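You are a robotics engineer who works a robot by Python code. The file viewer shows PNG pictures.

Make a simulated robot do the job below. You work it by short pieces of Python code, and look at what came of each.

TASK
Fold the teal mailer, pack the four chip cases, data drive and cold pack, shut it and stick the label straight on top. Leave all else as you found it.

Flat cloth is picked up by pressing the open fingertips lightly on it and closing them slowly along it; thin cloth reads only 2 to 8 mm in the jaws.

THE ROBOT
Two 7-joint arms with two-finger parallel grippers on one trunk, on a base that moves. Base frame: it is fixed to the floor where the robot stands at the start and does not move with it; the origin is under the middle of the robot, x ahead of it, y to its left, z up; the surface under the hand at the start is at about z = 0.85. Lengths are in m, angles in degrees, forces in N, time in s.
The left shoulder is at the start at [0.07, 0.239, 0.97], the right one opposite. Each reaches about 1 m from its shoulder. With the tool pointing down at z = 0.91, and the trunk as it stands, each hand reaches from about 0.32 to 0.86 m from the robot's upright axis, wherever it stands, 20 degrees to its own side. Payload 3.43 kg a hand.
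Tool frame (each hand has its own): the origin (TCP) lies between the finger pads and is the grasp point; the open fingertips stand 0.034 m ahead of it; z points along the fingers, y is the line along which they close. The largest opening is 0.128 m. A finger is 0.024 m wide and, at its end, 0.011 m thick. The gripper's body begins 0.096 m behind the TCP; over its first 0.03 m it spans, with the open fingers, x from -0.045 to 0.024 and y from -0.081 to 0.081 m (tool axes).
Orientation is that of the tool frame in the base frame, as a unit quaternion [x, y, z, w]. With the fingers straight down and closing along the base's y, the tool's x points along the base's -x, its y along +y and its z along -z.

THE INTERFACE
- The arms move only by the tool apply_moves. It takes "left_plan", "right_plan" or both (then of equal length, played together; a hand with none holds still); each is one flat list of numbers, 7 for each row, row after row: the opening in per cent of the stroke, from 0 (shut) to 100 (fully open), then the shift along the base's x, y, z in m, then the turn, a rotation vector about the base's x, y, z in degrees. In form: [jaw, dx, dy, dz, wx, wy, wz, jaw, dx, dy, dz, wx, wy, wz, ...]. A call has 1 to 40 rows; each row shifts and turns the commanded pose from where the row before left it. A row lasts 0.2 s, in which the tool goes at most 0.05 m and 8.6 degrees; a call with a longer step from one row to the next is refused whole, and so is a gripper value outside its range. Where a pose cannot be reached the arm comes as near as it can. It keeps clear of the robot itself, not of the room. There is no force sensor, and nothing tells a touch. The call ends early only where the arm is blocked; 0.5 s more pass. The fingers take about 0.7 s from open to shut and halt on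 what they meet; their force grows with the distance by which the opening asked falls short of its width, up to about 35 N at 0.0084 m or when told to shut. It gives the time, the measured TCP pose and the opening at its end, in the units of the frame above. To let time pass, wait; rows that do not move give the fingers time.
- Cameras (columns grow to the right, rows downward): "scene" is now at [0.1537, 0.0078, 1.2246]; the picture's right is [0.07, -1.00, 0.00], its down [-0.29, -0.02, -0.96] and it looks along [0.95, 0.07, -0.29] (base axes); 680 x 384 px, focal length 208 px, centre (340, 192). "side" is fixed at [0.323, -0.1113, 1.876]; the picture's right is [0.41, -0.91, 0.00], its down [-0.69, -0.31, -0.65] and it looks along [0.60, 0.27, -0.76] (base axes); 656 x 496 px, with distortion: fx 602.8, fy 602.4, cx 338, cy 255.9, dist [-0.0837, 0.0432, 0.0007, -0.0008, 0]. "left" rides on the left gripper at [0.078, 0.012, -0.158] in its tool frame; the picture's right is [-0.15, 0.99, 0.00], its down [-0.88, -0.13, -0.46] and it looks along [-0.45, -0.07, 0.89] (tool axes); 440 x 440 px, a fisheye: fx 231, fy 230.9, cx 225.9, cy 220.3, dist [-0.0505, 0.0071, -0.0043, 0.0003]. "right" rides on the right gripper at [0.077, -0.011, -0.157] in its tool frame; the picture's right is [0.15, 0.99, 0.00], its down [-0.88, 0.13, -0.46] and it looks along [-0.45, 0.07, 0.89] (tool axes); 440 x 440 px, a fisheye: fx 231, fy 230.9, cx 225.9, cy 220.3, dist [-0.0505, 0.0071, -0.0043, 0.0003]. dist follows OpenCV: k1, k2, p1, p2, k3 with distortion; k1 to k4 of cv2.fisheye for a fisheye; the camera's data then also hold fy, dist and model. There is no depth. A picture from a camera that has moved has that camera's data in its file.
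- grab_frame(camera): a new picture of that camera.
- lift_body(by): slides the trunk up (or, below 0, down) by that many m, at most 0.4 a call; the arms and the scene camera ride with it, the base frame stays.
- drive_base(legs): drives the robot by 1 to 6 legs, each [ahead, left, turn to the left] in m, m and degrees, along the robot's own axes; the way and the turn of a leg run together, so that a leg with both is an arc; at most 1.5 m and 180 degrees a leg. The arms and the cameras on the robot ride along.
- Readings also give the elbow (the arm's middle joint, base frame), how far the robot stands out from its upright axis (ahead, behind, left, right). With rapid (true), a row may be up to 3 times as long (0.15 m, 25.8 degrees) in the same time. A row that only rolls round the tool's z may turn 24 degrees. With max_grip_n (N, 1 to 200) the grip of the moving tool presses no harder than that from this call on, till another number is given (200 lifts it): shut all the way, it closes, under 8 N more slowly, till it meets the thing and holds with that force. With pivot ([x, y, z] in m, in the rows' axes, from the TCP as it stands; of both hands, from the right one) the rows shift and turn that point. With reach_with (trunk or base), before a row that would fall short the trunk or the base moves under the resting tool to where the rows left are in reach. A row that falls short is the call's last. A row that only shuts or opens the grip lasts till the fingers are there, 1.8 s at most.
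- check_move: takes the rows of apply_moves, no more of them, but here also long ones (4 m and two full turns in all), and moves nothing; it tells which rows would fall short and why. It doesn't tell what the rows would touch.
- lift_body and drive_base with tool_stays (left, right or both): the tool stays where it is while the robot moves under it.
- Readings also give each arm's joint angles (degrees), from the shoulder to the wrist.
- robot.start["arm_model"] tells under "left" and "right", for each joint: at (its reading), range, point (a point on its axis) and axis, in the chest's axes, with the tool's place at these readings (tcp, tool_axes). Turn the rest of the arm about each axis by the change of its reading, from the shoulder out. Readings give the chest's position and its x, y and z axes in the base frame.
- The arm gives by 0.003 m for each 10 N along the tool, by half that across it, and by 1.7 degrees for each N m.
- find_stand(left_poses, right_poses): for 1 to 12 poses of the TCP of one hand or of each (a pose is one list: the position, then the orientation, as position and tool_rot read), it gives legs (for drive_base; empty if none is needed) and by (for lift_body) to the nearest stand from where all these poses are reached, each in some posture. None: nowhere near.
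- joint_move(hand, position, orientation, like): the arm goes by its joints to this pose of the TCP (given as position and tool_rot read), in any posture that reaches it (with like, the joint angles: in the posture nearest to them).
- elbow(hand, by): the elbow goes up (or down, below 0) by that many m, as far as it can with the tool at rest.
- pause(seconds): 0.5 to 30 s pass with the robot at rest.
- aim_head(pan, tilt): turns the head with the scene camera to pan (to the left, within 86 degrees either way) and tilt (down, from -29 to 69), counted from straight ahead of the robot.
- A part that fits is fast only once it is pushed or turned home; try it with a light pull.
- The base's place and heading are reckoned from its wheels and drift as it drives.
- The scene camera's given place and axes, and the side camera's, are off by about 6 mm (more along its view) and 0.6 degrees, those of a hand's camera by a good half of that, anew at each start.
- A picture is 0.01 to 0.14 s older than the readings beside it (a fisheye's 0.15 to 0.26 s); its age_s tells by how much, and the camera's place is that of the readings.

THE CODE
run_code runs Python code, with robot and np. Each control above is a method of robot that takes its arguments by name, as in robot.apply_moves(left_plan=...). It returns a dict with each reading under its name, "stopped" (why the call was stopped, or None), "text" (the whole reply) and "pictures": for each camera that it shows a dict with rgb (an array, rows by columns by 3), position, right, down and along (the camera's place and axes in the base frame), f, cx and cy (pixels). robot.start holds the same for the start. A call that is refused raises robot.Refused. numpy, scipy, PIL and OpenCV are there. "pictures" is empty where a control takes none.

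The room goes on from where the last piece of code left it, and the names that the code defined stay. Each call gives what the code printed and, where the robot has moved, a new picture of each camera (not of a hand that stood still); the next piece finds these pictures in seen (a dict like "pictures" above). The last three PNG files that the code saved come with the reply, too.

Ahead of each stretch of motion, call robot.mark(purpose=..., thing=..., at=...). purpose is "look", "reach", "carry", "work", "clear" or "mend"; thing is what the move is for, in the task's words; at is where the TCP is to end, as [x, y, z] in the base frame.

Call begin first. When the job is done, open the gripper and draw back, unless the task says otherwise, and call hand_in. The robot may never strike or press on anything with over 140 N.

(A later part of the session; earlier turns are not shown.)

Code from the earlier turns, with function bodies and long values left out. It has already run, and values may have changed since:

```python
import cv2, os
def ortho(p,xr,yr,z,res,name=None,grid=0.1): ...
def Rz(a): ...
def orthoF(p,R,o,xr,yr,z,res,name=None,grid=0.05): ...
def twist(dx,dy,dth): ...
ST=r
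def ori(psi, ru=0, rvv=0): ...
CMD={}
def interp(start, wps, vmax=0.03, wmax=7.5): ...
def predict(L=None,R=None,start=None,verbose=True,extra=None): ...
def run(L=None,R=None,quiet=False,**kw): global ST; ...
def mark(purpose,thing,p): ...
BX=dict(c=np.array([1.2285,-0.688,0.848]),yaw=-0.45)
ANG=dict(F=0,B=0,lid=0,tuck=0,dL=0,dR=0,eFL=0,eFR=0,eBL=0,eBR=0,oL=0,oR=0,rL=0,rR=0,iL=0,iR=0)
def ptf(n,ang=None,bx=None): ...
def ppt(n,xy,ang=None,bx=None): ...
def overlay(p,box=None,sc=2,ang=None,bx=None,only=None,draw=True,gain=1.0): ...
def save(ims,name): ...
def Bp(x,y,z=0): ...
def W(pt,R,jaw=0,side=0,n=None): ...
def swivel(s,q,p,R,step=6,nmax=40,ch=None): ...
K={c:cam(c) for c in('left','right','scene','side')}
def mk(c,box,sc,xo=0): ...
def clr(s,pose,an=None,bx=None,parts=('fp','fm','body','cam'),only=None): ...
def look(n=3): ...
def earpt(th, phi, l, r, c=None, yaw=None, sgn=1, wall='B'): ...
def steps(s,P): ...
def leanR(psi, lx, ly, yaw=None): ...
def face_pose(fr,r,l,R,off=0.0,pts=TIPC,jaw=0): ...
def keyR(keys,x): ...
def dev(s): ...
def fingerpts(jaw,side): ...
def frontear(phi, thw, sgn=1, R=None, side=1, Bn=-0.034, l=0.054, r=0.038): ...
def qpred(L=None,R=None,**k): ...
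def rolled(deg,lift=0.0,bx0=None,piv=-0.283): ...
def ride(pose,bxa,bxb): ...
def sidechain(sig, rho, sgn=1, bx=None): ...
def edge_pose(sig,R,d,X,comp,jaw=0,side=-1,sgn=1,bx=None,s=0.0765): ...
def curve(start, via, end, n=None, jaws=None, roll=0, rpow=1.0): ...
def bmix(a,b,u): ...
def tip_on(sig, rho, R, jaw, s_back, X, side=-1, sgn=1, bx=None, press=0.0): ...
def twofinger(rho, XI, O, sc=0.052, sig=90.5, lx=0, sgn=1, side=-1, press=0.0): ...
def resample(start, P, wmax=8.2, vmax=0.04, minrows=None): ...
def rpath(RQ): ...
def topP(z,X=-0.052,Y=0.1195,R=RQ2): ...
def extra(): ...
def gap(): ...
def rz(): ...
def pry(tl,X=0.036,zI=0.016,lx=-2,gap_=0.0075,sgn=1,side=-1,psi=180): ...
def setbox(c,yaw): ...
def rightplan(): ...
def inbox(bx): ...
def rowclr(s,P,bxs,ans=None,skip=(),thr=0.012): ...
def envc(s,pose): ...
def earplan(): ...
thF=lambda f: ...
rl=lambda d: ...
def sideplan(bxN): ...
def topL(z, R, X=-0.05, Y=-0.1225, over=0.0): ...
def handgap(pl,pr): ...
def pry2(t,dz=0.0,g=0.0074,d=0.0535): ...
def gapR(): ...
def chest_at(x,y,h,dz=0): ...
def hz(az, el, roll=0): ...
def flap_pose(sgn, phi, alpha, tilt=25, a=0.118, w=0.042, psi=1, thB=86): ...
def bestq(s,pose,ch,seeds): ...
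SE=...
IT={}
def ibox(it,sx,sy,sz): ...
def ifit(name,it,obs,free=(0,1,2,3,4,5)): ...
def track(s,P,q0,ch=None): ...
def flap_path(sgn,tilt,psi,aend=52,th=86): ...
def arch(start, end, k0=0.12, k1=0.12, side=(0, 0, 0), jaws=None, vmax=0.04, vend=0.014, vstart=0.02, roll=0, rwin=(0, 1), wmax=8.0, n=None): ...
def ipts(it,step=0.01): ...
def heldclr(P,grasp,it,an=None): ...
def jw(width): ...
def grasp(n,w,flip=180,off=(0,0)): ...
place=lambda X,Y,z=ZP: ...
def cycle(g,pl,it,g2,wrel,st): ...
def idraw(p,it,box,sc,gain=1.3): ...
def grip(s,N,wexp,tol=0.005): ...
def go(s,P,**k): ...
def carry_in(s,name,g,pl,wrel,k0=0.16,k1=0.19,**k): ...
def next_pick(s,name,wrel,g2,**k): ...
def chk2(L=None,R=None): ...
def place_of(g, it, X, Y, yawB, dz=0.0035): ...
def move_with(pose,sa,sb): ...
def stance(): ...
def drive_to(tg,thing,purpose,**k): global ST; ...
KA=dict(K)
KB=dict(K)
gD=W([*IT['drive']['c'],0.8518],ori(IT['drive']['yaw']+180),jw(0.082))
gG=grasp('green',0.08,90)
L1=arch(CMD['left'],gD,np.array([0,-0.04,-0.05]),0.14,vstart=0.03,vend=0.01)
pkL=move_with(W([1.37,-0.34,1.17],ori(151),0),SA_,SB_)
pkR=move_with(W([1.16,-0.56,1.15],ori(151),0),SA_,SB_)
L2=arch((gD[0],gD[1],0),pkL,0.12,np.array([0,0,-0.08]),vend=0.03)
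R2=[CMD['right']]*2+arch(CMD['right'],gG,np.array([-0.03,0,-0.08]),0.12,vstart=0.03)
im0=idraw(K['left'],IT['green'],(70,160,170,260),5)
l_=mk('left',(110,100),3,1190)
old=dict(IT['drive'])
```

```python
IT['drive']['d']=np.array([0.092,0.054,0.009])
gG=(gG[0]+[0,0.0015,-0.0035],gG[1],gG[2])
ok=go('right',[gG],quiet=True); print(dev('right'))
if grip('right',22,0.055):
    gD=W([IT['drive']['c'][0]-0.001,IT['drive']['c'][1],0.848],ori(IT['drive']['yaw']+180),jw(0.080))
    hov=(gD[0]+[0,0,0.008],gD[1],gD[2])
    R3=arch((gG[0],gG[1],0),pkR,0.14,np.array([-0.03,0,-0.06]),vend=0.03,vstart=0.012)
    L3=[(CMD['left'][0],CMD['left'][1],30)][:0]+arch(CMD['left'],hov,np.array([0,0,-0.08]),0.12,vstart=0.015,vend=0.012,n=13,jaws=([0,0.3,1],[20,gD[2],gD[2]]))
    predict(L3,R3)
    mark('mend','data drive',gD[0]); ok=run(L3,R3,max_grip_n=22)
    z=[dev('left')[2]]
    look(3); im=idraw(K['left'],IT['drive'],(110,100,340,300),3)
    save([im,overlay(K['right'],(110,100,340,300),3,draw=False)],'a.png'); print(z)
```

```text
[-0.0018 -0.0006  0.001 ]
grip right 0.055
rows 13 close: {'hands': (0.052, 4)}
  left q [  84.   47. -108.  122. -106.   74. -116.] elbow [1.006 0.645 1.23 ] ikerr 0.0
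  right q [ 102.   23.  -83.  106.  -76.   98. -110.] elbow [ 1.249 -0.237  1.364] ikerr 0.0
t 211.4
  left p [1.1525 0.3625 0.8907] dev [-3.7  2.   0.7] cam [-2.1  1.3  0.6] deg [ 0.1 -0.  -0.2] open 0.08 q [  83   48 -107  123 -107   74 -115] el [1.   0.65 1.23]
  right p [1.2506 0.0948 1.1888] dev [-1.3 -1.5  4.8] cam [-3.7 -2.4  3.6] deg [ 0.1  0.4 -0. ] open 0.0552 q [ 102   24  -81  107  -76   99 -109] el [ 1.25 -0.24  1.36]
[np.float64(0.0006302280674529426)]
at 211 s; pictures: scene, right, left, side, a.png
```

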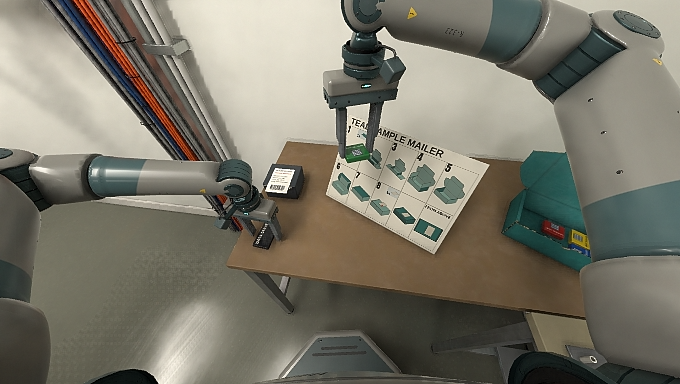

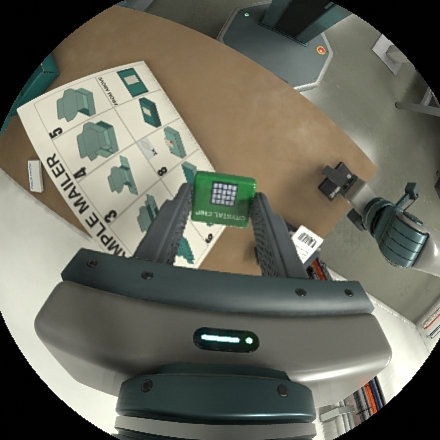

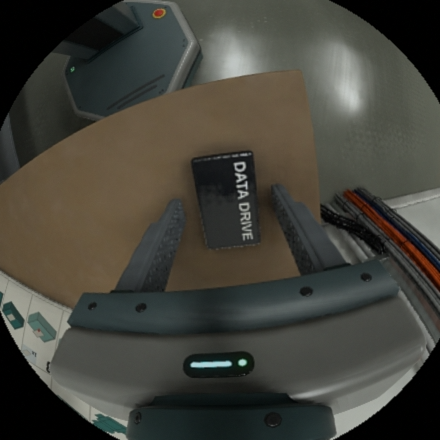

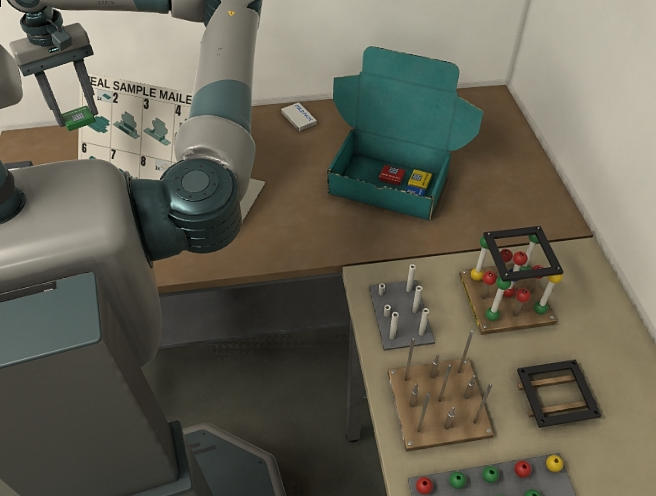

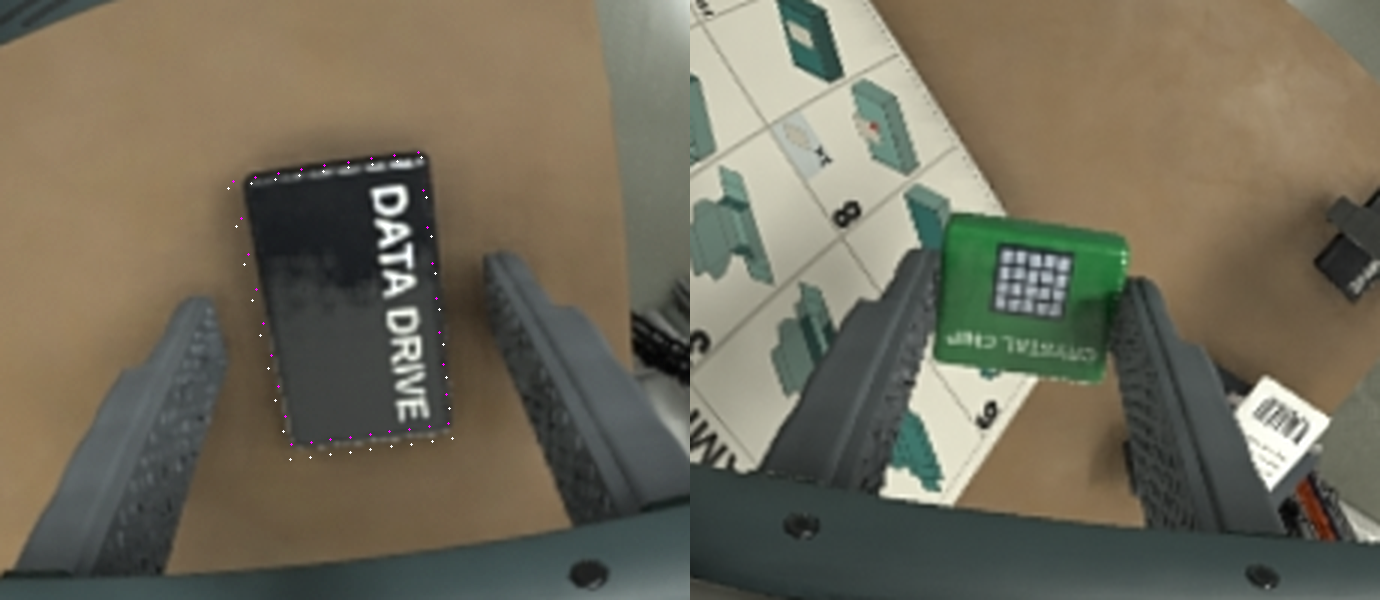

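```python
def dz(s,n=3): return np.mean([dev(s)[2] for i in range(n)])
gD=W([IT['drive']['c'][0]+0.001,IT['drive']['c'][1],0.8455],gD[1],gD[2])
ok=go('left',interp(CMD['left'],[gD+(2,)]),quiet=True); print('dev z',round(dz('left')*1000,1),ST['left_position'])
```

```text
dev z 4.2 [0.78, 0.926, 0.8844]
at 212 s; pictures: scene, left, side
```

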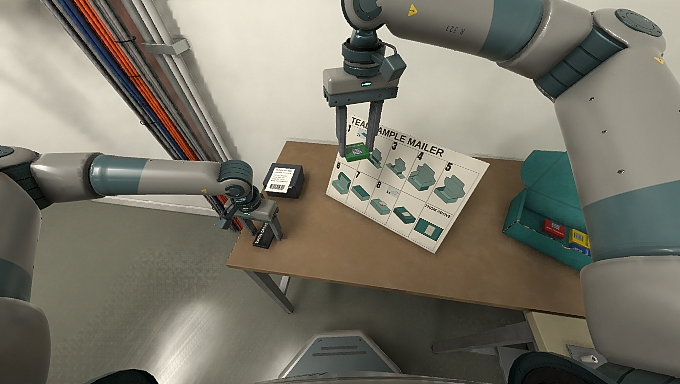

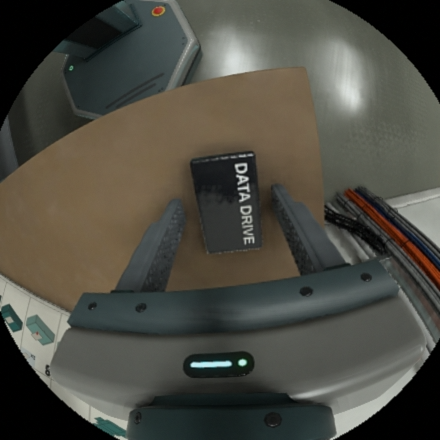

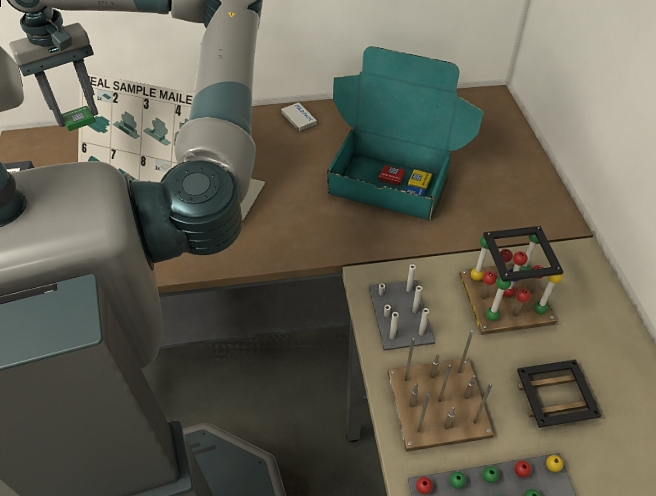

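```python
look(8)
save([overlay(K['left'],(160,140,300,260),7,draw=False,gain=1.9),overlay(K['right'],(305,150,365,210),12,draw=False,gain=1.7)],'a.png')
save([overlay(K['scene'],(330,130,390,175),12,draw=False,gain=1.4),overlay(K['side'],(52,95,110,138),13,draw=False,gain=1.4)],'b.png')
```

```text
at 212 s; pictures: a.png, b.png
```

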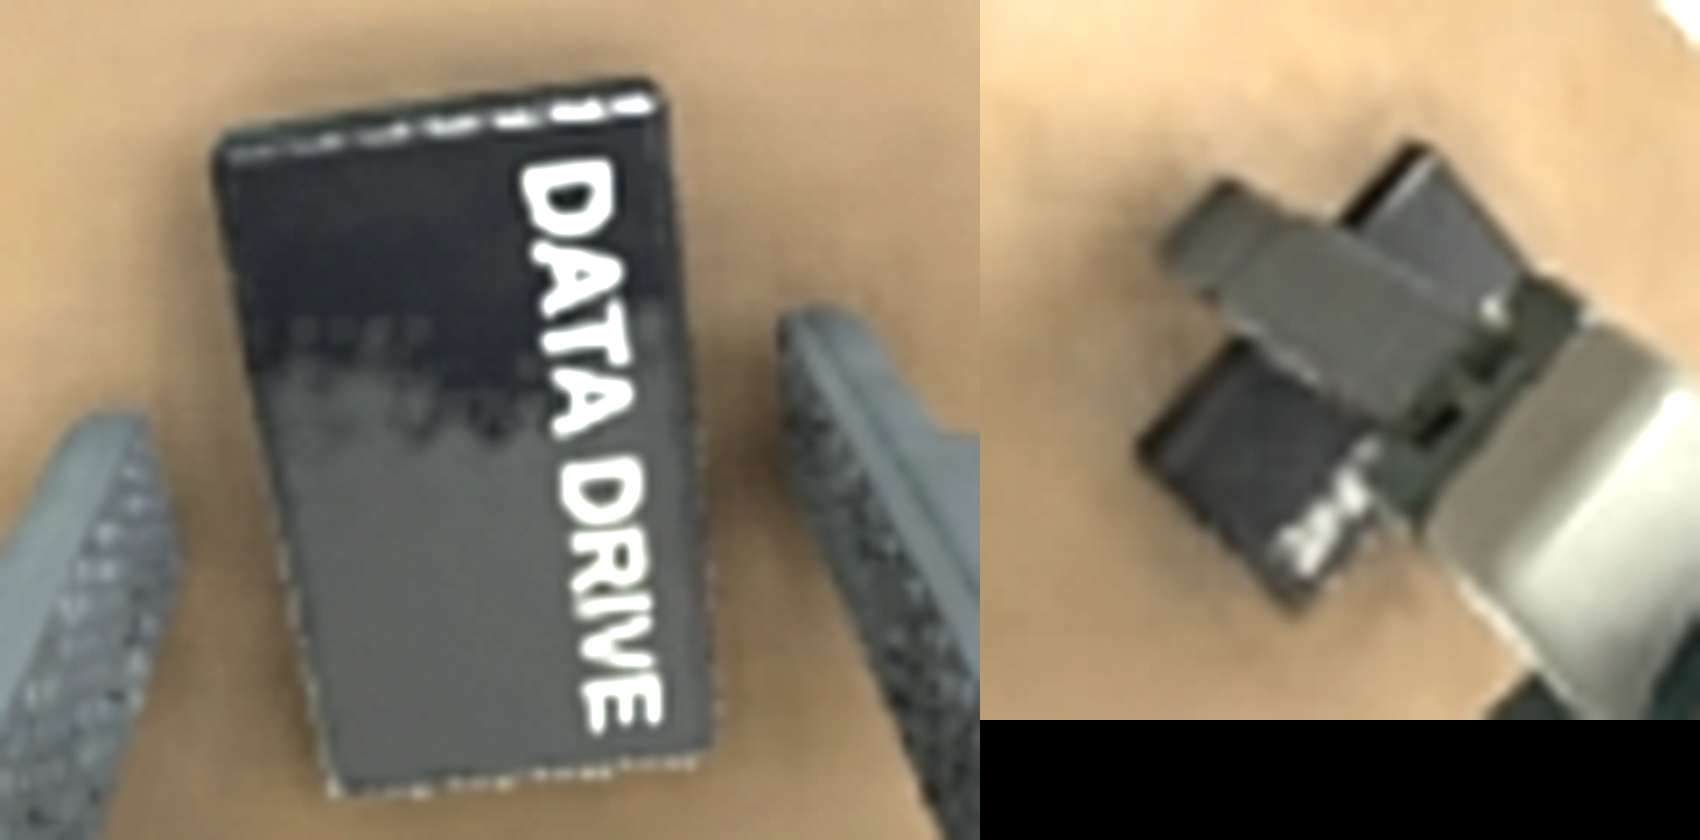

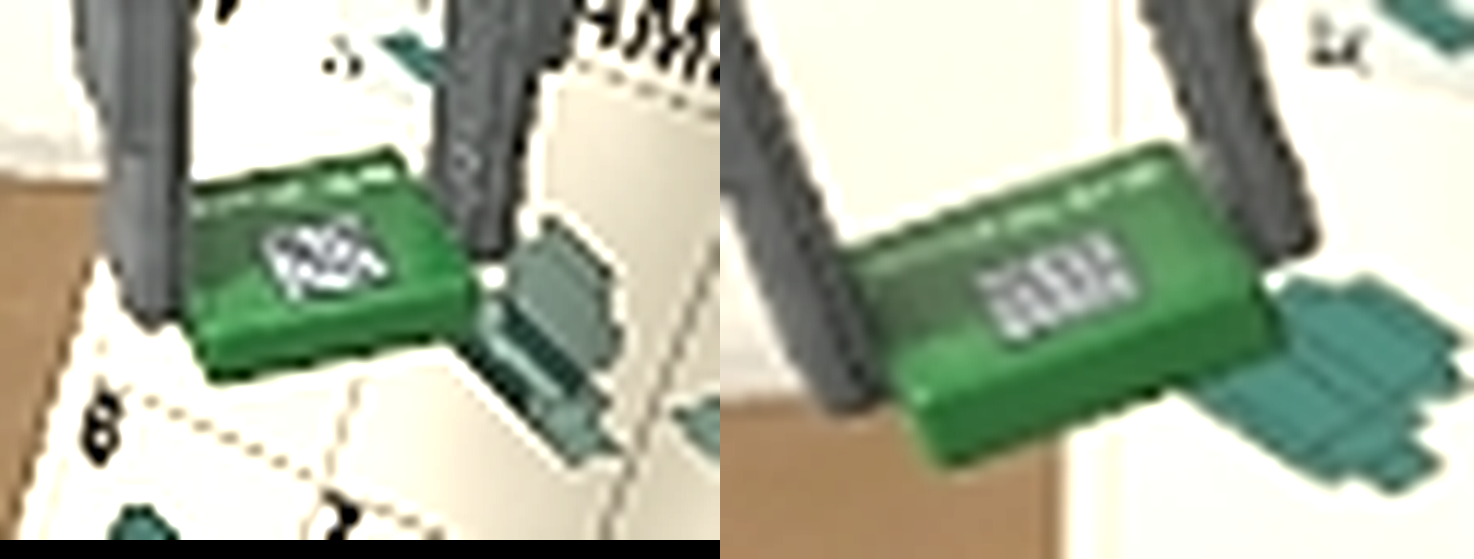

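```python
gD=(gD[0]+[0,0,0.003],gD[1],gD[2])
ok=go('left',[(gD[0],gD[1],50)],quiet=True,max_grip_n=26)
if grip('left',26,0.053):
    look(4); im=overlay(K['left'],(160,140,300,260),5,draw=False,gain=1.9)
    mark('carry','data drive',pkL[0]); ok=go('left',[(gD[0]+[0,0,0.006],gD[1],0),(gD[0]+[0,0,0.016],gD[1],0)])
    look(4); save([im,overlay(K['left'],(160,140,300,260),5,draw=False,gain=1.9)],'a.png')
```

```text
grip left 0.0531
t 214.6
  left p [1.1551 0.3617 0.8986] dev [-3.   1.2  0.1] cam [-2.2  0.6  0. ] deg [ 0.   0.1 -0.2] open 0.0531 q [  85   48 -107  123 -105   74 -115] el [1.   0.65 1.24]
  right p [1.2512 0.0945 1.1882] dev [-0.6 -1.8  4.2] cam [-2.9 -2.3  2.2] deg [ 0.1  0.4 -0. ] open 0.0552 q [ 102   23  -81  107  -75  100 -109] el [ 1.25 -0.24  1.36]
at 215 s; pictures: scene, left, side, a.png
```

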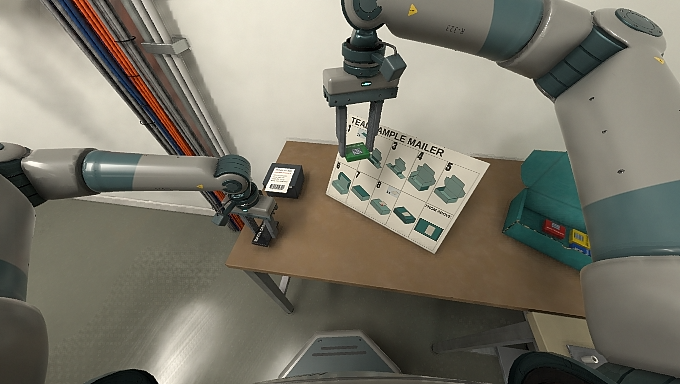

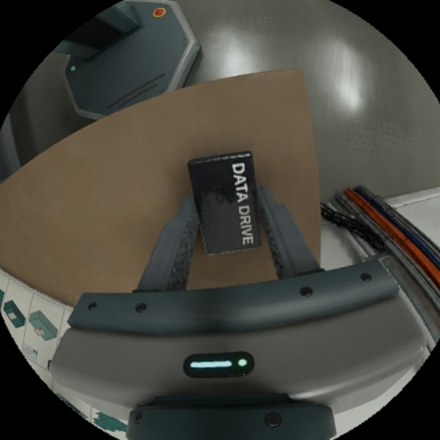

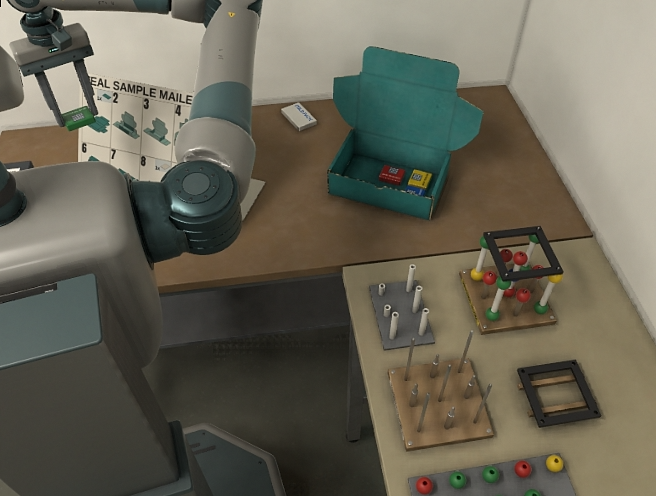

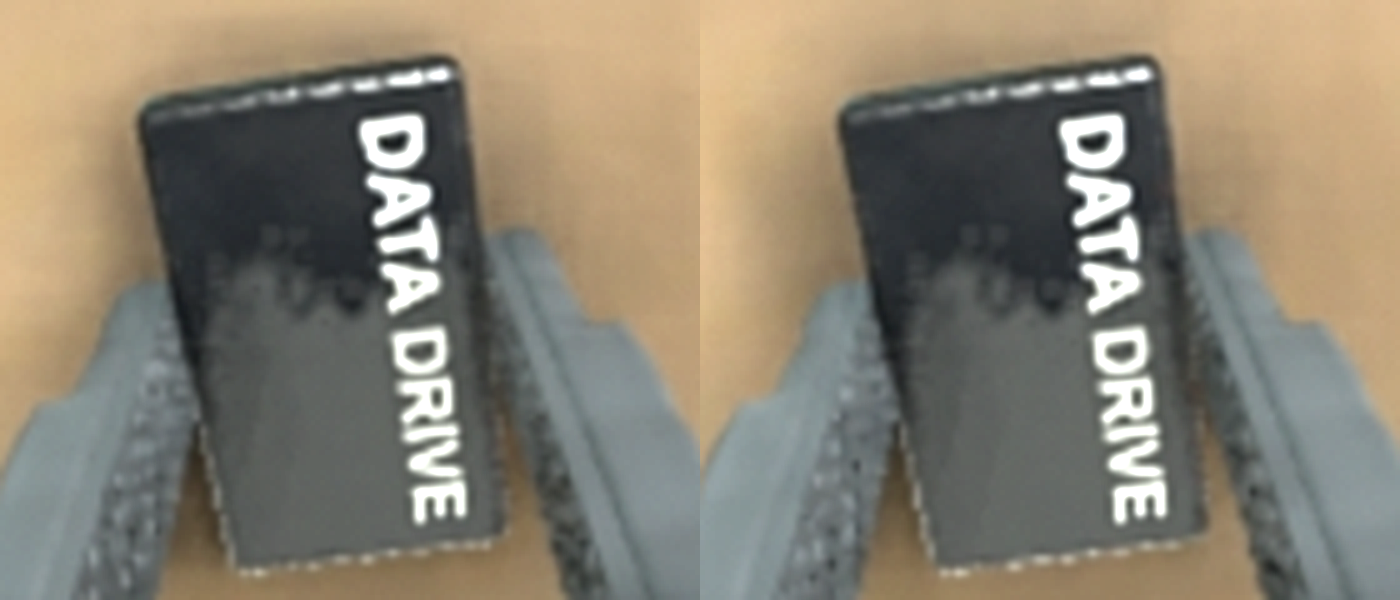

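```python
ref=K['left']['rgb'].copy()
L2=arch(CMD['left'],pkL,0.12,np.array([0,0,-0.08]),vend=0.02,vstart=0.015,vmax=0.035)
ok=go('left',L2); look(4)
def shift_in_hand(a,b,box):
    g=lambda x:cv2.cvtColor(np.asarray(x,np.uint8),cv2.COLOR_RGB2GRAY)[box[1]:box[3],box[0]:box[2]].astype(np.float32)
    Wm=np.eye(2,3,dtype=np.float32); cc,Wm=cv2.findTransformECC(g(a),g(b),Wm,cv2.MOTION_AFFINE,(3,100,1e-6),None,1); return round(cc,3),Wm.round(3)
print(shift_in_hand(ref,K['left']['rgb'],(226,160,252,246)))
save([overlay(dict(K['left'],rgb=ref),(160,140,300,260),5,draw=False,gain=1.9),overlay(K['left'],(160,140,300,260),5,draw=False,gain=1.9)],'a.png')
```

```text
t 217.6
  left p [1.1961 0.3986 1.2042] dev [-1.8  2.9  0.2] cam [-0.5  1.3 -0.8] deg [-0.1  0.1 -0.5] open 0.0531 q [ 113   49  -94  113  -70   97 -101] el [0.97 0.65 1.39]
  right p [1.2515 0.0949 1.188 ] dev [-0.4 -1.5  4. ] cam [-2.7 -2.   1.9] deg [ 0.1  0.4 -0. ] open 0.0552 q [ 102   24  -82  107  -75   99 -109] el [ 1.25 -0.24  1.37]
(0.98, array([[ 0.999,  0.001, -0.045],
       [ 0.008,  0.999, -0.074]], dtype=float32))
at 218 s; pictures: scene, left, side, a.png
```

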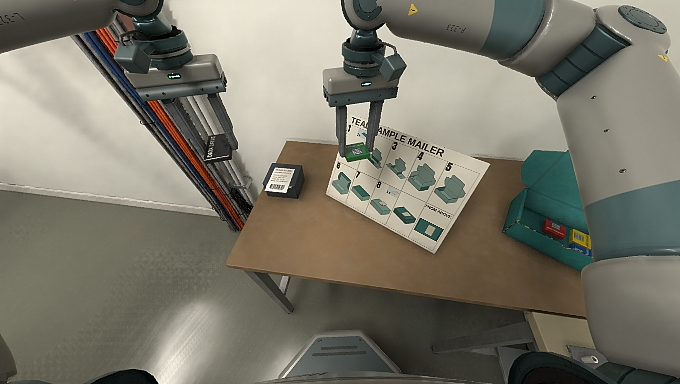

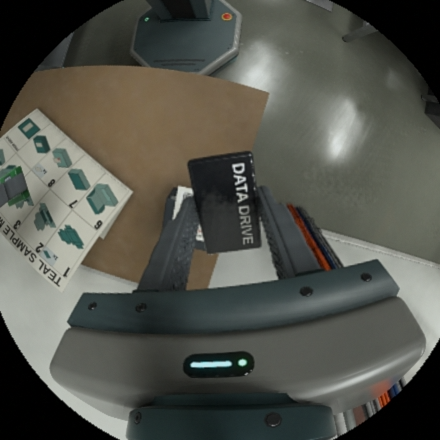

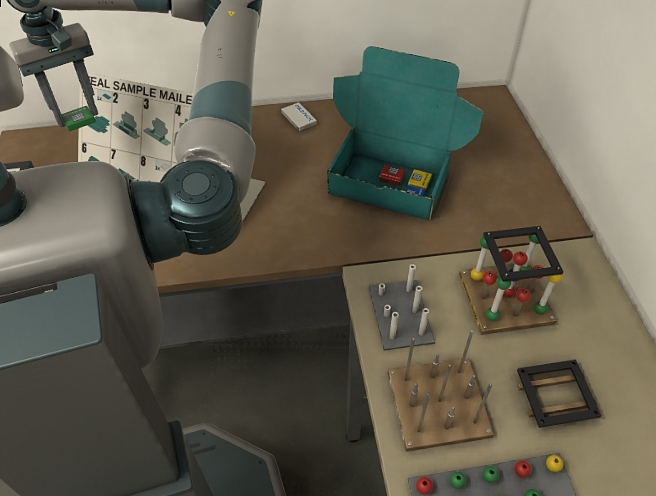

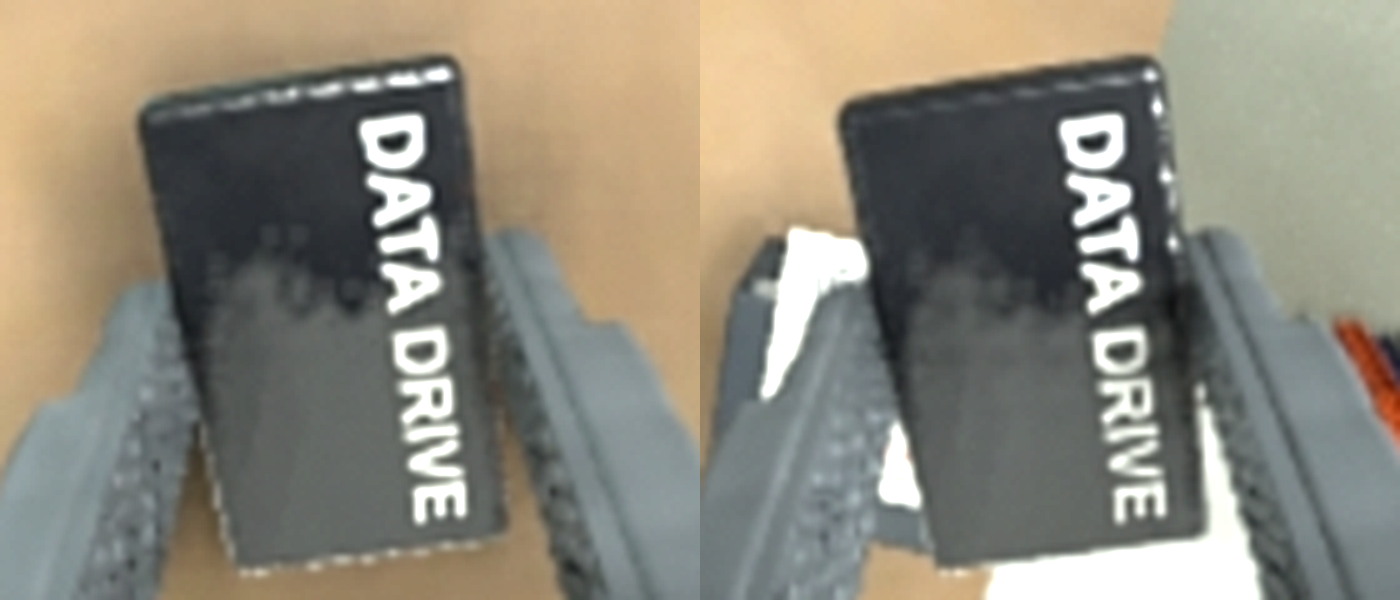

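```python
def lidan(alpha,thB=86,**k): return dict(ANG,B=thB,lid=180-thB-alpha,**k)
def tuck_pinch(phi,alpha=94,Y=-0.04,psi=1,s=0.048,jaw=0,thB=86):
    an=lidan(alpha,thB,tuck=phi); R_,t_=ptf('tuck',an); z=-R_[:,0]; x=psi*R_[:,1]; R=np.stack([x,np.cross(z,x),z],1)
    return (ppt('tuck',(0.3165+s,Y),an)-z*0.022,R,jaw)
def flap_path(sgn,aend=35,t1=0):
    return [flap_pose(sgn,f,94-6*f/94,8,a=0.115,w=0.055,psi=-1) for f in np.linspace(0,94,9)]+[flap_pose(sgn,94,a,np.interp(a,[aend,88],[t1,8]),a=0.115,w=0.055,psi=-1) for a in np.linspace(88,aend,8)[1:]]
gC=W([*IT['cold']['c'],0.851],ori(IT['cold']['yaw']+180),66)
for st_ in ((0.814,-0.159,-43.8,0),(0.81,-0.16,-40,0.06),(0.79,-0.15,-42,0.0),(0.79,-0.15,-42,0.06),(0.79,-0.17,-38,0.03)):
    ch=chest_at(*st_); print(st_)
    for s,sgn in(('left',1),('right',-1)):
        q0=SE[s][0]
        em,mm,cm,Q=track(s,flap_path(sgn),q0,ch); print('  flap',s,'err %.3f marg %d clr %.3f'%(em,mm,cm),Q[0].round(),Q[-1].round())
        for psi in(1,-1):
            P=interp(W(Bp(0.05,0.04*sgn,0.33),leanR(180,0,0)),[tuck_pinch(0,Y=0.04*sgn,psi=psi)])+[tuck_pinch(f,Y=0.04*sgn,psi=psi) for f in np.linspace(0,88,9)]
            em,mm,cm,Q=track(s,P,q0,ch); print('    tuck',psi,'err %.3f marg %d clr %.3f'%(em,mm,cm),Q[-9].round(),Q[-1].round())
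    em,mm,cm,Q=track('left',[gC],SE['left'][0],ch); print('  cold err %.3f marg %d clr %.3f'%(em,mm,cm),Q[0].round())
```

```text
(0.814, -0.159, -43.8, 0)
  flap left err 0.000 marg 8 clr 0.044 [ 98.  39. -99.  86. -76.  82. -30.] [  91.   18. -128.  135. -153.  106.  145.]
    tuck 1 err 0.147 marg 0 clr 0.094 [  92.   28.  -77.   86.  -86.  102. -172.] [ 111.   -2. -142.  123. -149.  109. -115.]
    tuck -1 err 0.000 marg 2 clr 0.156 [ 107.   16. -104.   66.  -68.   91.  -29.] [ 107.    2. -137.  123. -154.  112.   57.]
  flap right err 0.025 marg 0 clr 0.108 [ 91.  14. -88.  51. -82.  93. -67.] [  93.   30. -124.  129. -164.   75.  115.]
    tuck 1 err 0.033 marg 0 clr 0.191 [101.  -2. -92.  43. -79. 100. -58.] [ 117.   -8. -147.  122. -164.   90.   65.]
    tuck -1 err 0.296 marg 0 clr 0.179 [  91.   23.  -78.   85.  -86.  100. -172.] [ 117.   -8. -147.  122. -164.   90. -115.]
  cold err 0.000 marg 43 clr 0.044 [  84.   42. -103.   69.  -88.   72.  -84.]
(0.81, -0.16, -40, 0.06)
  flap left err 0.000 marg 2 clr 0.039 [ 92.  33. -99.  81. -79.  78. -33.] [  83.   16. -128.  127. -161.  103.  140.]
    tuck 1 err 0.154 marg 0 clr 0.151 [ 101.   24.  -98.   87.  -85.   85. -172.] [ 102.   -5. -142.  116. -156.  109. -118.]
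    tuck -1 err 0.000 marg 3 clr 0.154 [ 101.   11. -103.   62.  -72.   88.  -31.] [  99.   -1. -138.  116. -160.  111.   56.]
  flap right err 0.041 marg 0 clr 0.134 [ 87.  20. -88.  57. -84.  89. -64.] [ 101.   12. -147.  125. -164.   75.  143.]
    tuck 1 err 0.049 marg 0 clr 0.183 [ 96.   5. -93.  53. -81.  95. -53.] [ 109.   -5. -147.  120. -164.   96.   62.]
    tuck -1 err 0.305 marg 0 clr 0.187 [ 136.   13. -147.   98.  -88.   38. -172.] [ 109.   -5. -147.  120. -164.   96. -118.]
  cold err 0.000 marg 44 clr 0.043 [  78.   33. -103.   58.  -89.   68.  -89.]
(0.79, -0.15, -42, 0.0)
  flap left err 0.000 marg 10 clr 0.046 [ 97.  35. -99.  77. -75.  83. -36.] [  93.   19. -128.  131. -154.  101.  141.]
    tuck 1 err 0.183 marg 0 clr 0.089 [  92.   28.  -78.   82.  -87.  101. -172.] [ 114.   -7. -147.  119. -148.  100. -112.]
    tuck -1 err 0.000 marg 6 clr 0.148 [ 105.   12. -103.   55.  -69.   93.  -35.] [ 106.    4. -136.  119. -157.  108.   53.]
  flap right err 0.021 marg 0 clr 0.108 [ 91.  12. -88.  43. -82.  94. -71.] [  94.   30. -125.  126. -164.   73.  115.]
    tuck 1 err 0.034 marg 0 clr 0.192 [100.  -5. -92.  32. -80. 101. -64.] [ 117.   -6. -147.  119. -164.   87.   63.]
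    tuck -1 err 0.297 marg 0 clr 0.192 [ 103.   24.  -93.   87.  -87.   87. -172.] [ 117.   -6. -147.  119. -164.   87. -117.]
  cold err 0.000 marg 42 clr 0.043 [  83.   36. -103.   59.  -86.   73.  -90.]
(0.79, -0.15, -42, 0.06)
  flap left err 0.000 marg 1 clr 0.040 [ 92.  34. -99.  77. -79.  78. -36.] [  83.   20. -127.  125. -162.  101.  138.]
    tuck 1 err 0.175 marg 0 clr 0.152 [  91.   27.  -83.   86.  -94.   95. -172.] [ 104.   -5. -147.  114. -153.  105. -114.]
    tuck -1 err 0.000 marg 0 clr 0.149 [ 101.   13. -103.   58.  -72.   89.  -34.] [  98.    3. -137.  114. -163.  110.   53.]
  flap right err 0.036 marg 0 clr 0.129 [ 87.  12. -88.  43. -84.  90. -71.] [ 102.   10. -146.  121. -164.   70.  142.]
    tuck 1 err 0.049 marg 0 clr 0.201 [ 96.  -3. -92.  37. -83.  96. -62.] [ 109.   -7. -147.  114. -164.   90.   62.]
    tuck -1 err 0.257 marg 0 clr 0.205 [ 131.    7. -138.   96.  -92.   33. -172.] [ 109.   -7. -147.  114. -164.   90. -118.]
  cold err 0.000 marg 44 clr 0.043 [  78.   33. -102.   53.  -87.   68.  -93.]
(0.79, -0.17, -38, 0.03)
  flap left err 0.000 marg 4 clr 0.042 [ 94.  31. -99.  77. -77.  81. -37.] [  88.   17. -128.  129. -159.  100.  139.]
    tuck 1 err 0.188 marg 0 clr 0.129 [  95.   26.  -87.   84.  -87.   94. -172.] [ 110.   -9. -147.  117. -151.  102. -112.]
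    tuck -1 err 0.000 marg 2 clr 0.148 [ 103.    9. -103.   57.  -70.   91.  -35.] [ 102.    1. -136.  117. -161.  108.   53.]
  flap right err 0.027 marg 0 clr 0.114 [ 89.  21. -88.  56. -83.  91. -63.] [ 104.   13. -147.  128. -164.   75.  144.]
    tuck 1 err 0.036 marg 0 clr 0.179 [ 98.   4. -92.  49. -80.  97. -54.] [ 112.   -4. -147.  121. -164.   94.   63.]
    tuck -1 err 0.247 marg 0 clr 0.186 [ 114.   20. -114.   95.  -86.   70. -172.] [ 112.   -4. -147.  121. -164.   94. -117.]
  cold err 0.000 marg 43 clr 0.043 [  80.   31. -102.   54.  -87.   71.  -94.]
at 218 s; pictures: none, as the robot has not moved
```

```python
ch=chest_at(0.80,-0.16,-41,0)
pe=flap_path(-1)[-1]
for r_ in swivel('right',[80,35,-100,125,-155,80,100],pe[0],pe[1],ch=ch)[::3]: print(r_[0].round(),r_[1].round(3),r_[2],round(r_[3],3))
for st_ in ((0.80,-0.16,-41,-0.05),(0.80,-0.16,-41,-0.1),(0.77,-0.19,-36,0),(0.77,-0.19,-36,-0.05),(0.77,-0.19,-42,-0.05)):
    ch=chest_at(*st_); print(st_,'leg',round(np.hypot(st_[0]-1,st_[1]+0.443),3))
    for s,sgn in(('left',1),('right',-1)):
        q0=SE[s][0]
        em,mm,cm,Q=track(s,flap_path(sgn),q0,ch); print('  flap',s,'err %.3f marg %d clr %.3f'%(em,mm,cm),Q[0].round(),Q[-1].round())
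        for psi in(-sgn,):
            P=interp(W(Bp(0.05,0.04*sgn,0.33),leanR(180,0,0)),[tuck_pinch(0,Y=0.04*sgn,psi=psi)])+[tuck_pinch(f,Y=0.04*sgn,psi=psi) for f in np.linspace(0,88,9)]
            em,mm,cm,Q=track(s,P,q0,ch); print('    tuck',psi,'err %.3f marg %d clr %.3f'%(em,mm,cm),Q[-9].round(),Q[-1].round())
    em,mm,cm,Q=track('left',[gC],SE['left'][0],ch); print('  cold err %.3f marg %d clr %.3f'%(em,mm,cm),Q[0].round())
```

```text
no ik 0.024537941085783655
(0.8, -0.16, -41, -0.05) leg 0.347
  flap left err 0.000 marg 8 clr 0.053 [101.  34. -98.  79. -73.  86. -34.] [ 101.   16. -128.  136. -146.  100.  145.]
    tuck -1 err 0.000 marg 8 clr 0.149 [ 110.   10. -103.   55.  -66.   96.  -35.] [ 113.    3. -134.  123. -152.  107.   54.]
  flap right err 0.000 marg 0 clr 0.082 [ 95.  16. -87.  50. -80.  97. -66.] [  85.   37. -109.  133. -164.   81.  103.]
    tuck 1 err 0.021 marg 0 clr 0.182 [105.  -2. -92.  37. -77. 104. -61.] [ 123.   -4. -147.  124. -164.   86.   65.]
  cold err 0.000 marg 38 clr 0.027 [  88.   38. -103.   65.  -86.   76.  -87.]
(0.8, -0.16, -41, -0.1) leg 0.347
  flap left err 0.000 marg 5 clr 0.061 [105.  33. -97.  77. -70.  90. -35.] [ 110.   16. -127.  138. -139.   97.  146.]
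    tuck -1 err 0.000 marg 10 clr 0.137 [ 113.    8. -102.   49.  -64.  101.  -38.] [ 119.    4. -132.  125. -148.  104.   52.]
  flap right err 0.000 marg 7 clr 0.076 [ 99.  15. -87.  47. -78. 100. -67.] [  90.   38. -105.  136. -157.   82.  101.]
    tuck 1 err 0.011 marg 0 clr 0.164 [108.  -7. -92.  27. -77. 108. -66.] [ 130.   -2. -147.  126. -164.   82.   65.]
  cold err 0.000 marg 34 clr 0.006 [  92.   39. -102.   67.  -84.   80.  -87.]
(0.77, -0.19, -36, 0) leg 0.342
  flap left err 0.000 marg 5 clr 0.044 [ 97.  30. -98.  73. -75.  84. -41.] [  92.   20. -127.  131. -158.   98.  136.]
    tuck -1 err 0.000 marg 0 clr 0.140 [ 105.    8. -102.   53.  -69.   94.  -40.] [ 105.    5. -134.  120. -163.  106.   50.]
  flap right err 0.010 marg 0 clr 0.113 [ 91.  21. -88.  57. -82.  92. -60.] [ 107.   13. -147.  130. -164.   76.  147.]
    tuck 1 err 0.019 marg 0 clr 0.173 [101.   2. -92.  45. -79. 100. -54.] [ 115.   -3. -147.  122. -164.   93.   63.]
  cold err 0.000 marg 41 clr 0.033 [  82.   29. -102.   51.  -85.   74.  -98.]
(0.77, -0.19, -36, -0.05) leg 0.342
  flap left err 0.000 marg 9 clr 0.050 [101.  30. -98.  72. -72.  87. -42.] [ 100.   19. -127.  135. -151.   96.  138.]
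    tuck -1 err 0.000 marg 5 clr 0.137 [ 109.    6. -102.   48.  -67.   98.  -42.] [ 111.    5. -132.  123. -158.  104.   49.]
  flap right err 0.000 marg 0 clr 0.078 [ 95.  20. -87.  56. -80.  96. -60.] [  84.   36. -108.  134. -163.   87.  106.]
    tuck 1 err 0.007 marg 0 clr 0.172 [105.   0. -92.  39. -77. 103. -56.] [ 122.   -2. -147.  125. -164.   89.   64.]
  cold err 0.000 marg 37 clr 0.012 [  87.   31. -102.   54.  -84.   77.  -97.]
(0.77, -0.19, -42, -0.05) leg 0.342
  flap left err 0.000 marg 4 clr 0.038 [102.  39. -98.  79. -73.  87. -38.] [  98.   26. -127.  139. -152.  101.  138.]
    tuck -1 err 0.000 marg 5 clr 0.136 [ 110.   16. -104.   59.  -66.   96.  -36.] [ 111.   12. -134.  127. -159.  108.   49.]
  flap right err 0.000 marg 1 clr 0.080 [ 95.   9. -87.  44. -80.  97. -66.] [  85.   29. -108.  130. -162.   83.  104.]
    tuck 1 err 0.359 marg 0 clr 0.053 [104. -18. -92.  10. -80. 106. -73.] [  65.  -23. -147.    2. -164.   42.   59.]
  cold err 0.000 marg 38 clr 0.021 [  87.   41. -103.   63.  -85.   76.  -93.]
at 218 s; pictures: none, as the robot has not moved
```

```python
GRASP={'green':((gG[0]+[-0.0015,0,0.001],gG[1],0),dict(IT['green'])),'drive':((gD[0]+[-0.0025,0.001,0.0012],gD[1],0),dict(IT['drive']))}
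sa=stance(); tg=(0.803,-0.16,-41.5)
for u in np.linspace(0,1,9):
    th=np.radians((tg[2]-sa[2])*u); d=Rz(-np.radians(sa[2]))@np.array([tg[0]-sa[0],tg[1]-sa[1],0]); lg=twist(d[0],d[1],tg[2]-sa[2]); A_=np.radians(lg[2])
    V_=np.array([[np.sin(th),-(1-np.cos(th))],[1-np.cos(th),np.sin(th)]])/A_; p=np.array(sa[:2])+Rz(np.radians(sa[2]))[:2,:2]@V_@lg[:2]; sb=(p[0],p[1],sa[2]+np.degrees(th))
    print(np.round(sb,2),[ (envc(s,move_with(CMD[s],sa,sb)),{k:round(float(v),3) for k,v in clr(s,move_with(CMD[s],sa,sb),only=['lid','tuck','dL']).items() if v<0.06}) for s in CMD])
drive_to(tg,'green chip case and data drive',('carry','right'))
look(6); print(shift_in_hand(ref,K['left']['rgb'],(226,160,252,246)))
save([overlay(K['scene'],(200,80,420,260),5,gain=1.3),overlay(K['right'],sc=2,gain=1.4)],'a.png')
```

```text
[ 0.72  0.05 10.1 ] [({}, {}), ({}, {})]
[0.74 0.03 3.65] [({}, {}), ({}, {})]
[ 0.76  0.01 -2.8 ] [({}, {}), ({}, {})]
[ 0.78 -0.02 -9.25] [({}, {}), ({'sign': 0.049}, {})]
[  0.79  -0.04 -15.7 ] [({'sign': 0.08}, {}), ({'sign': 0.038}, {})]
[  0.8   -0.07 -22.15] [({'sign': 0.054}, {}), ({'sign': 0.079}, {})]
[  0.8  -0.1 -28.6] [({'sign': 0.056}, {}), ({}, {})]
[  0.8   -0.13 -35.05] [({'sign': 0.075}, {}), ({}, {})]
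[  0.8   -0.16 -41.5 ] [({}, {}), ({}, {})]
leg [  0.139  -0.19  -51.6  ] stopped None t 220.9 at [  0.801  -0.157 -42.1  ] []
  left p [ 1.3642 -0.3219  1.2048] dev [2.4 0.5 0.8] cam [ 3.   0.4 -0.1] deg [ 0.  0. -0.] open 0.0531 q [ 113   49  -94  113  -71   97 -100] el [1.43 0.01 1.39]
  right p [ 1.1598 -0.5499  1.1868] dev [ 1.4 -1.3  2.8] cam [ 0.9 -1.9  2.8] deg [ 0.3  0.1 -0.2] open 0.0552 q [ 102   24  -82  107  -75   99 -109] el [ 0.89 -0.75  1.36]
(0.995, array([[ 1.003, -0.   , -0.025],
       [-0.   ,  1.   ,  0.044]], dtype=float32))
at 221 s; pictures: scene, right, left, side, a.png
```

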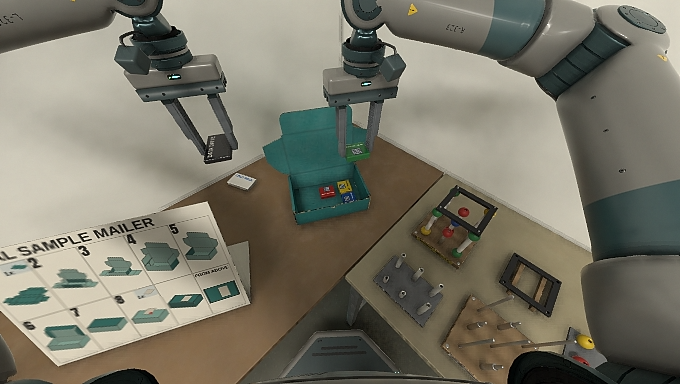

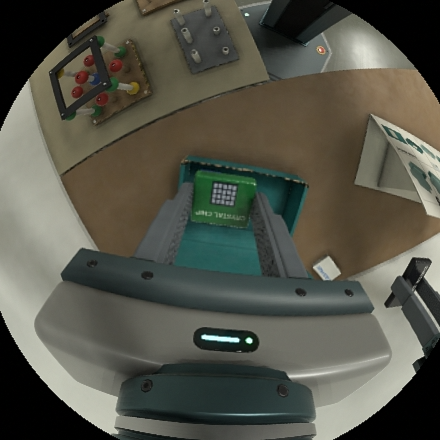

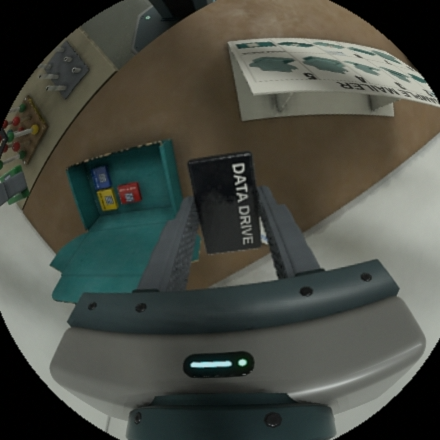

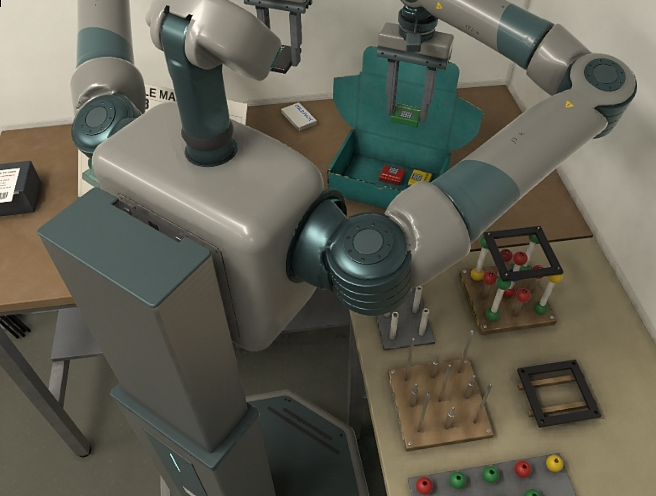

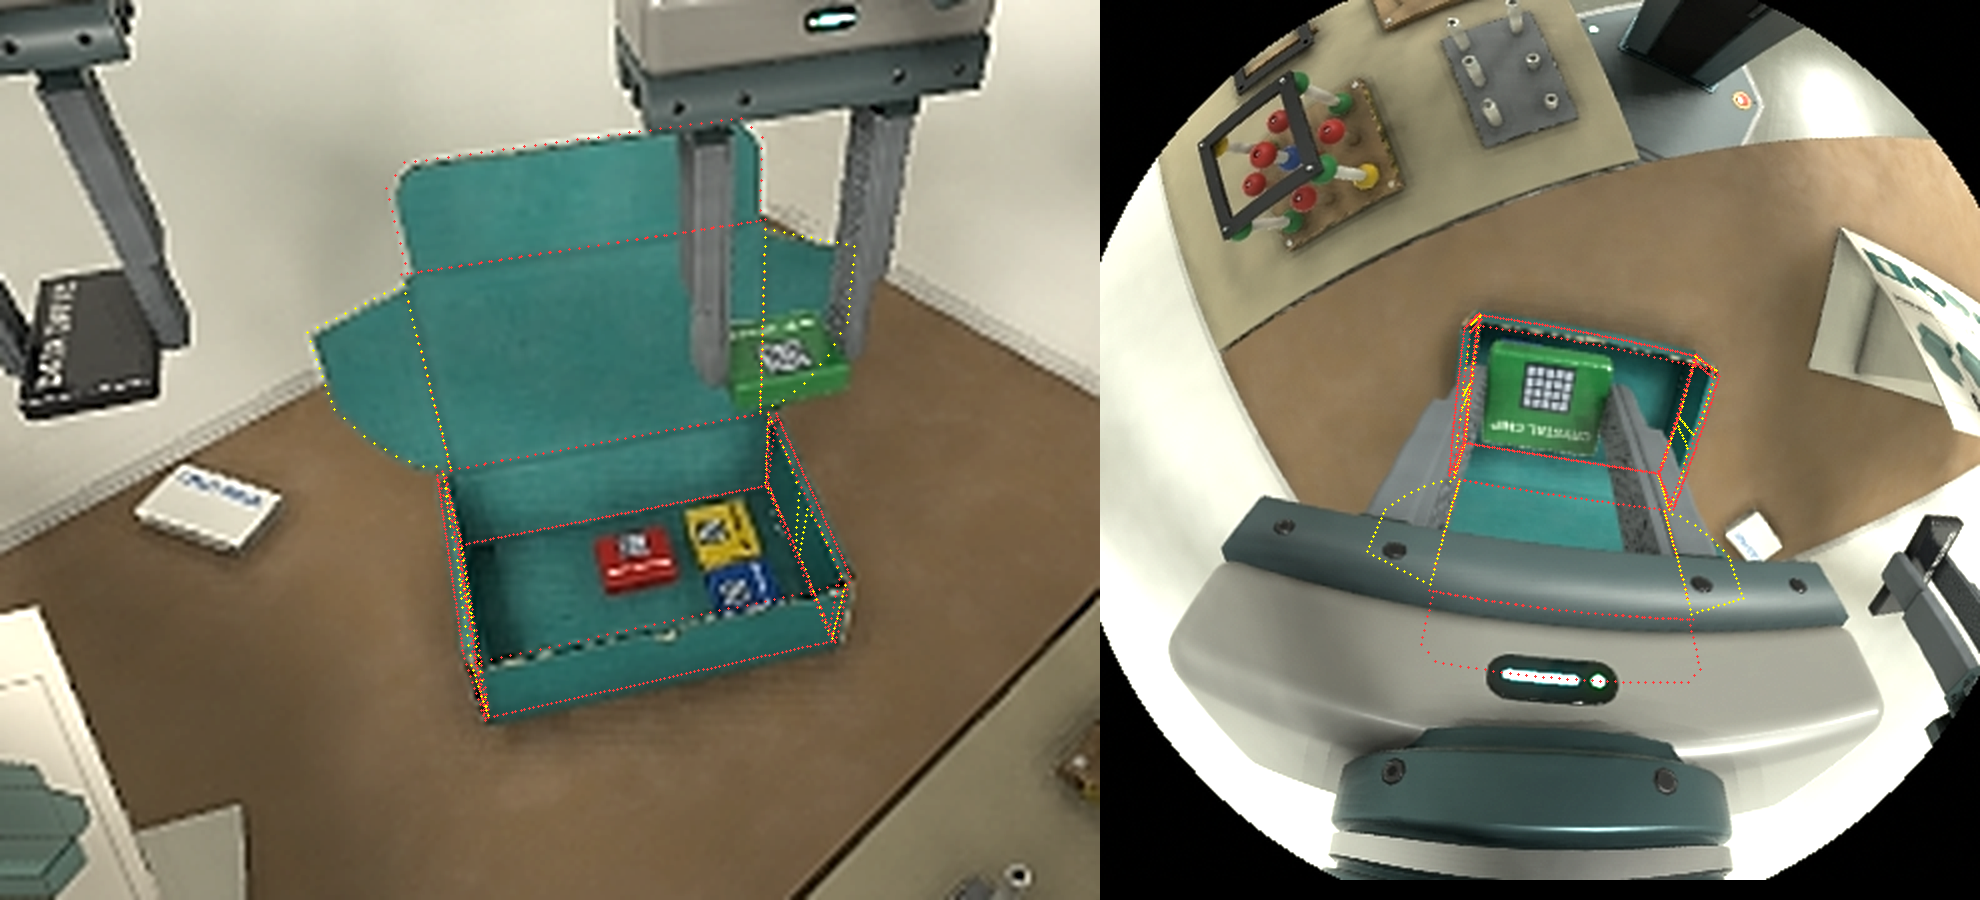

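```python
def blob(p,c,z,col,r=0.05):
    res=0.0005; im=ortho(p,(c[0]-r,c[0]+r),(c[1]-r,c[1]+r),z,res,None,0); hsv=cv2.cvtColor(im,cv2.COLOR_RGB2HSV)
    return im
cY=Bp(0.03,-0.072); cR=Bp(0.023,-0.0055)
def orthoB(p,z,xr=(-0.1,0.1),yr=(-0.14,0.14),res=0.0004):
    return orthoF(p,Rz(np.radians(BX['yaw'])),np.array([BX['c'][0],BX['c'][1],0]),xr,yr,z,res,None,0.025)
save([orthoB(KA['left'],0.864),orthoB(K['left'],0.864)],'a.png')
save([orthoB(KA['scene'],0.864),orthoB(K['scene'],0.864)],'b.png')
```

```text
at 221 s; pictures: a.png, b.png
```

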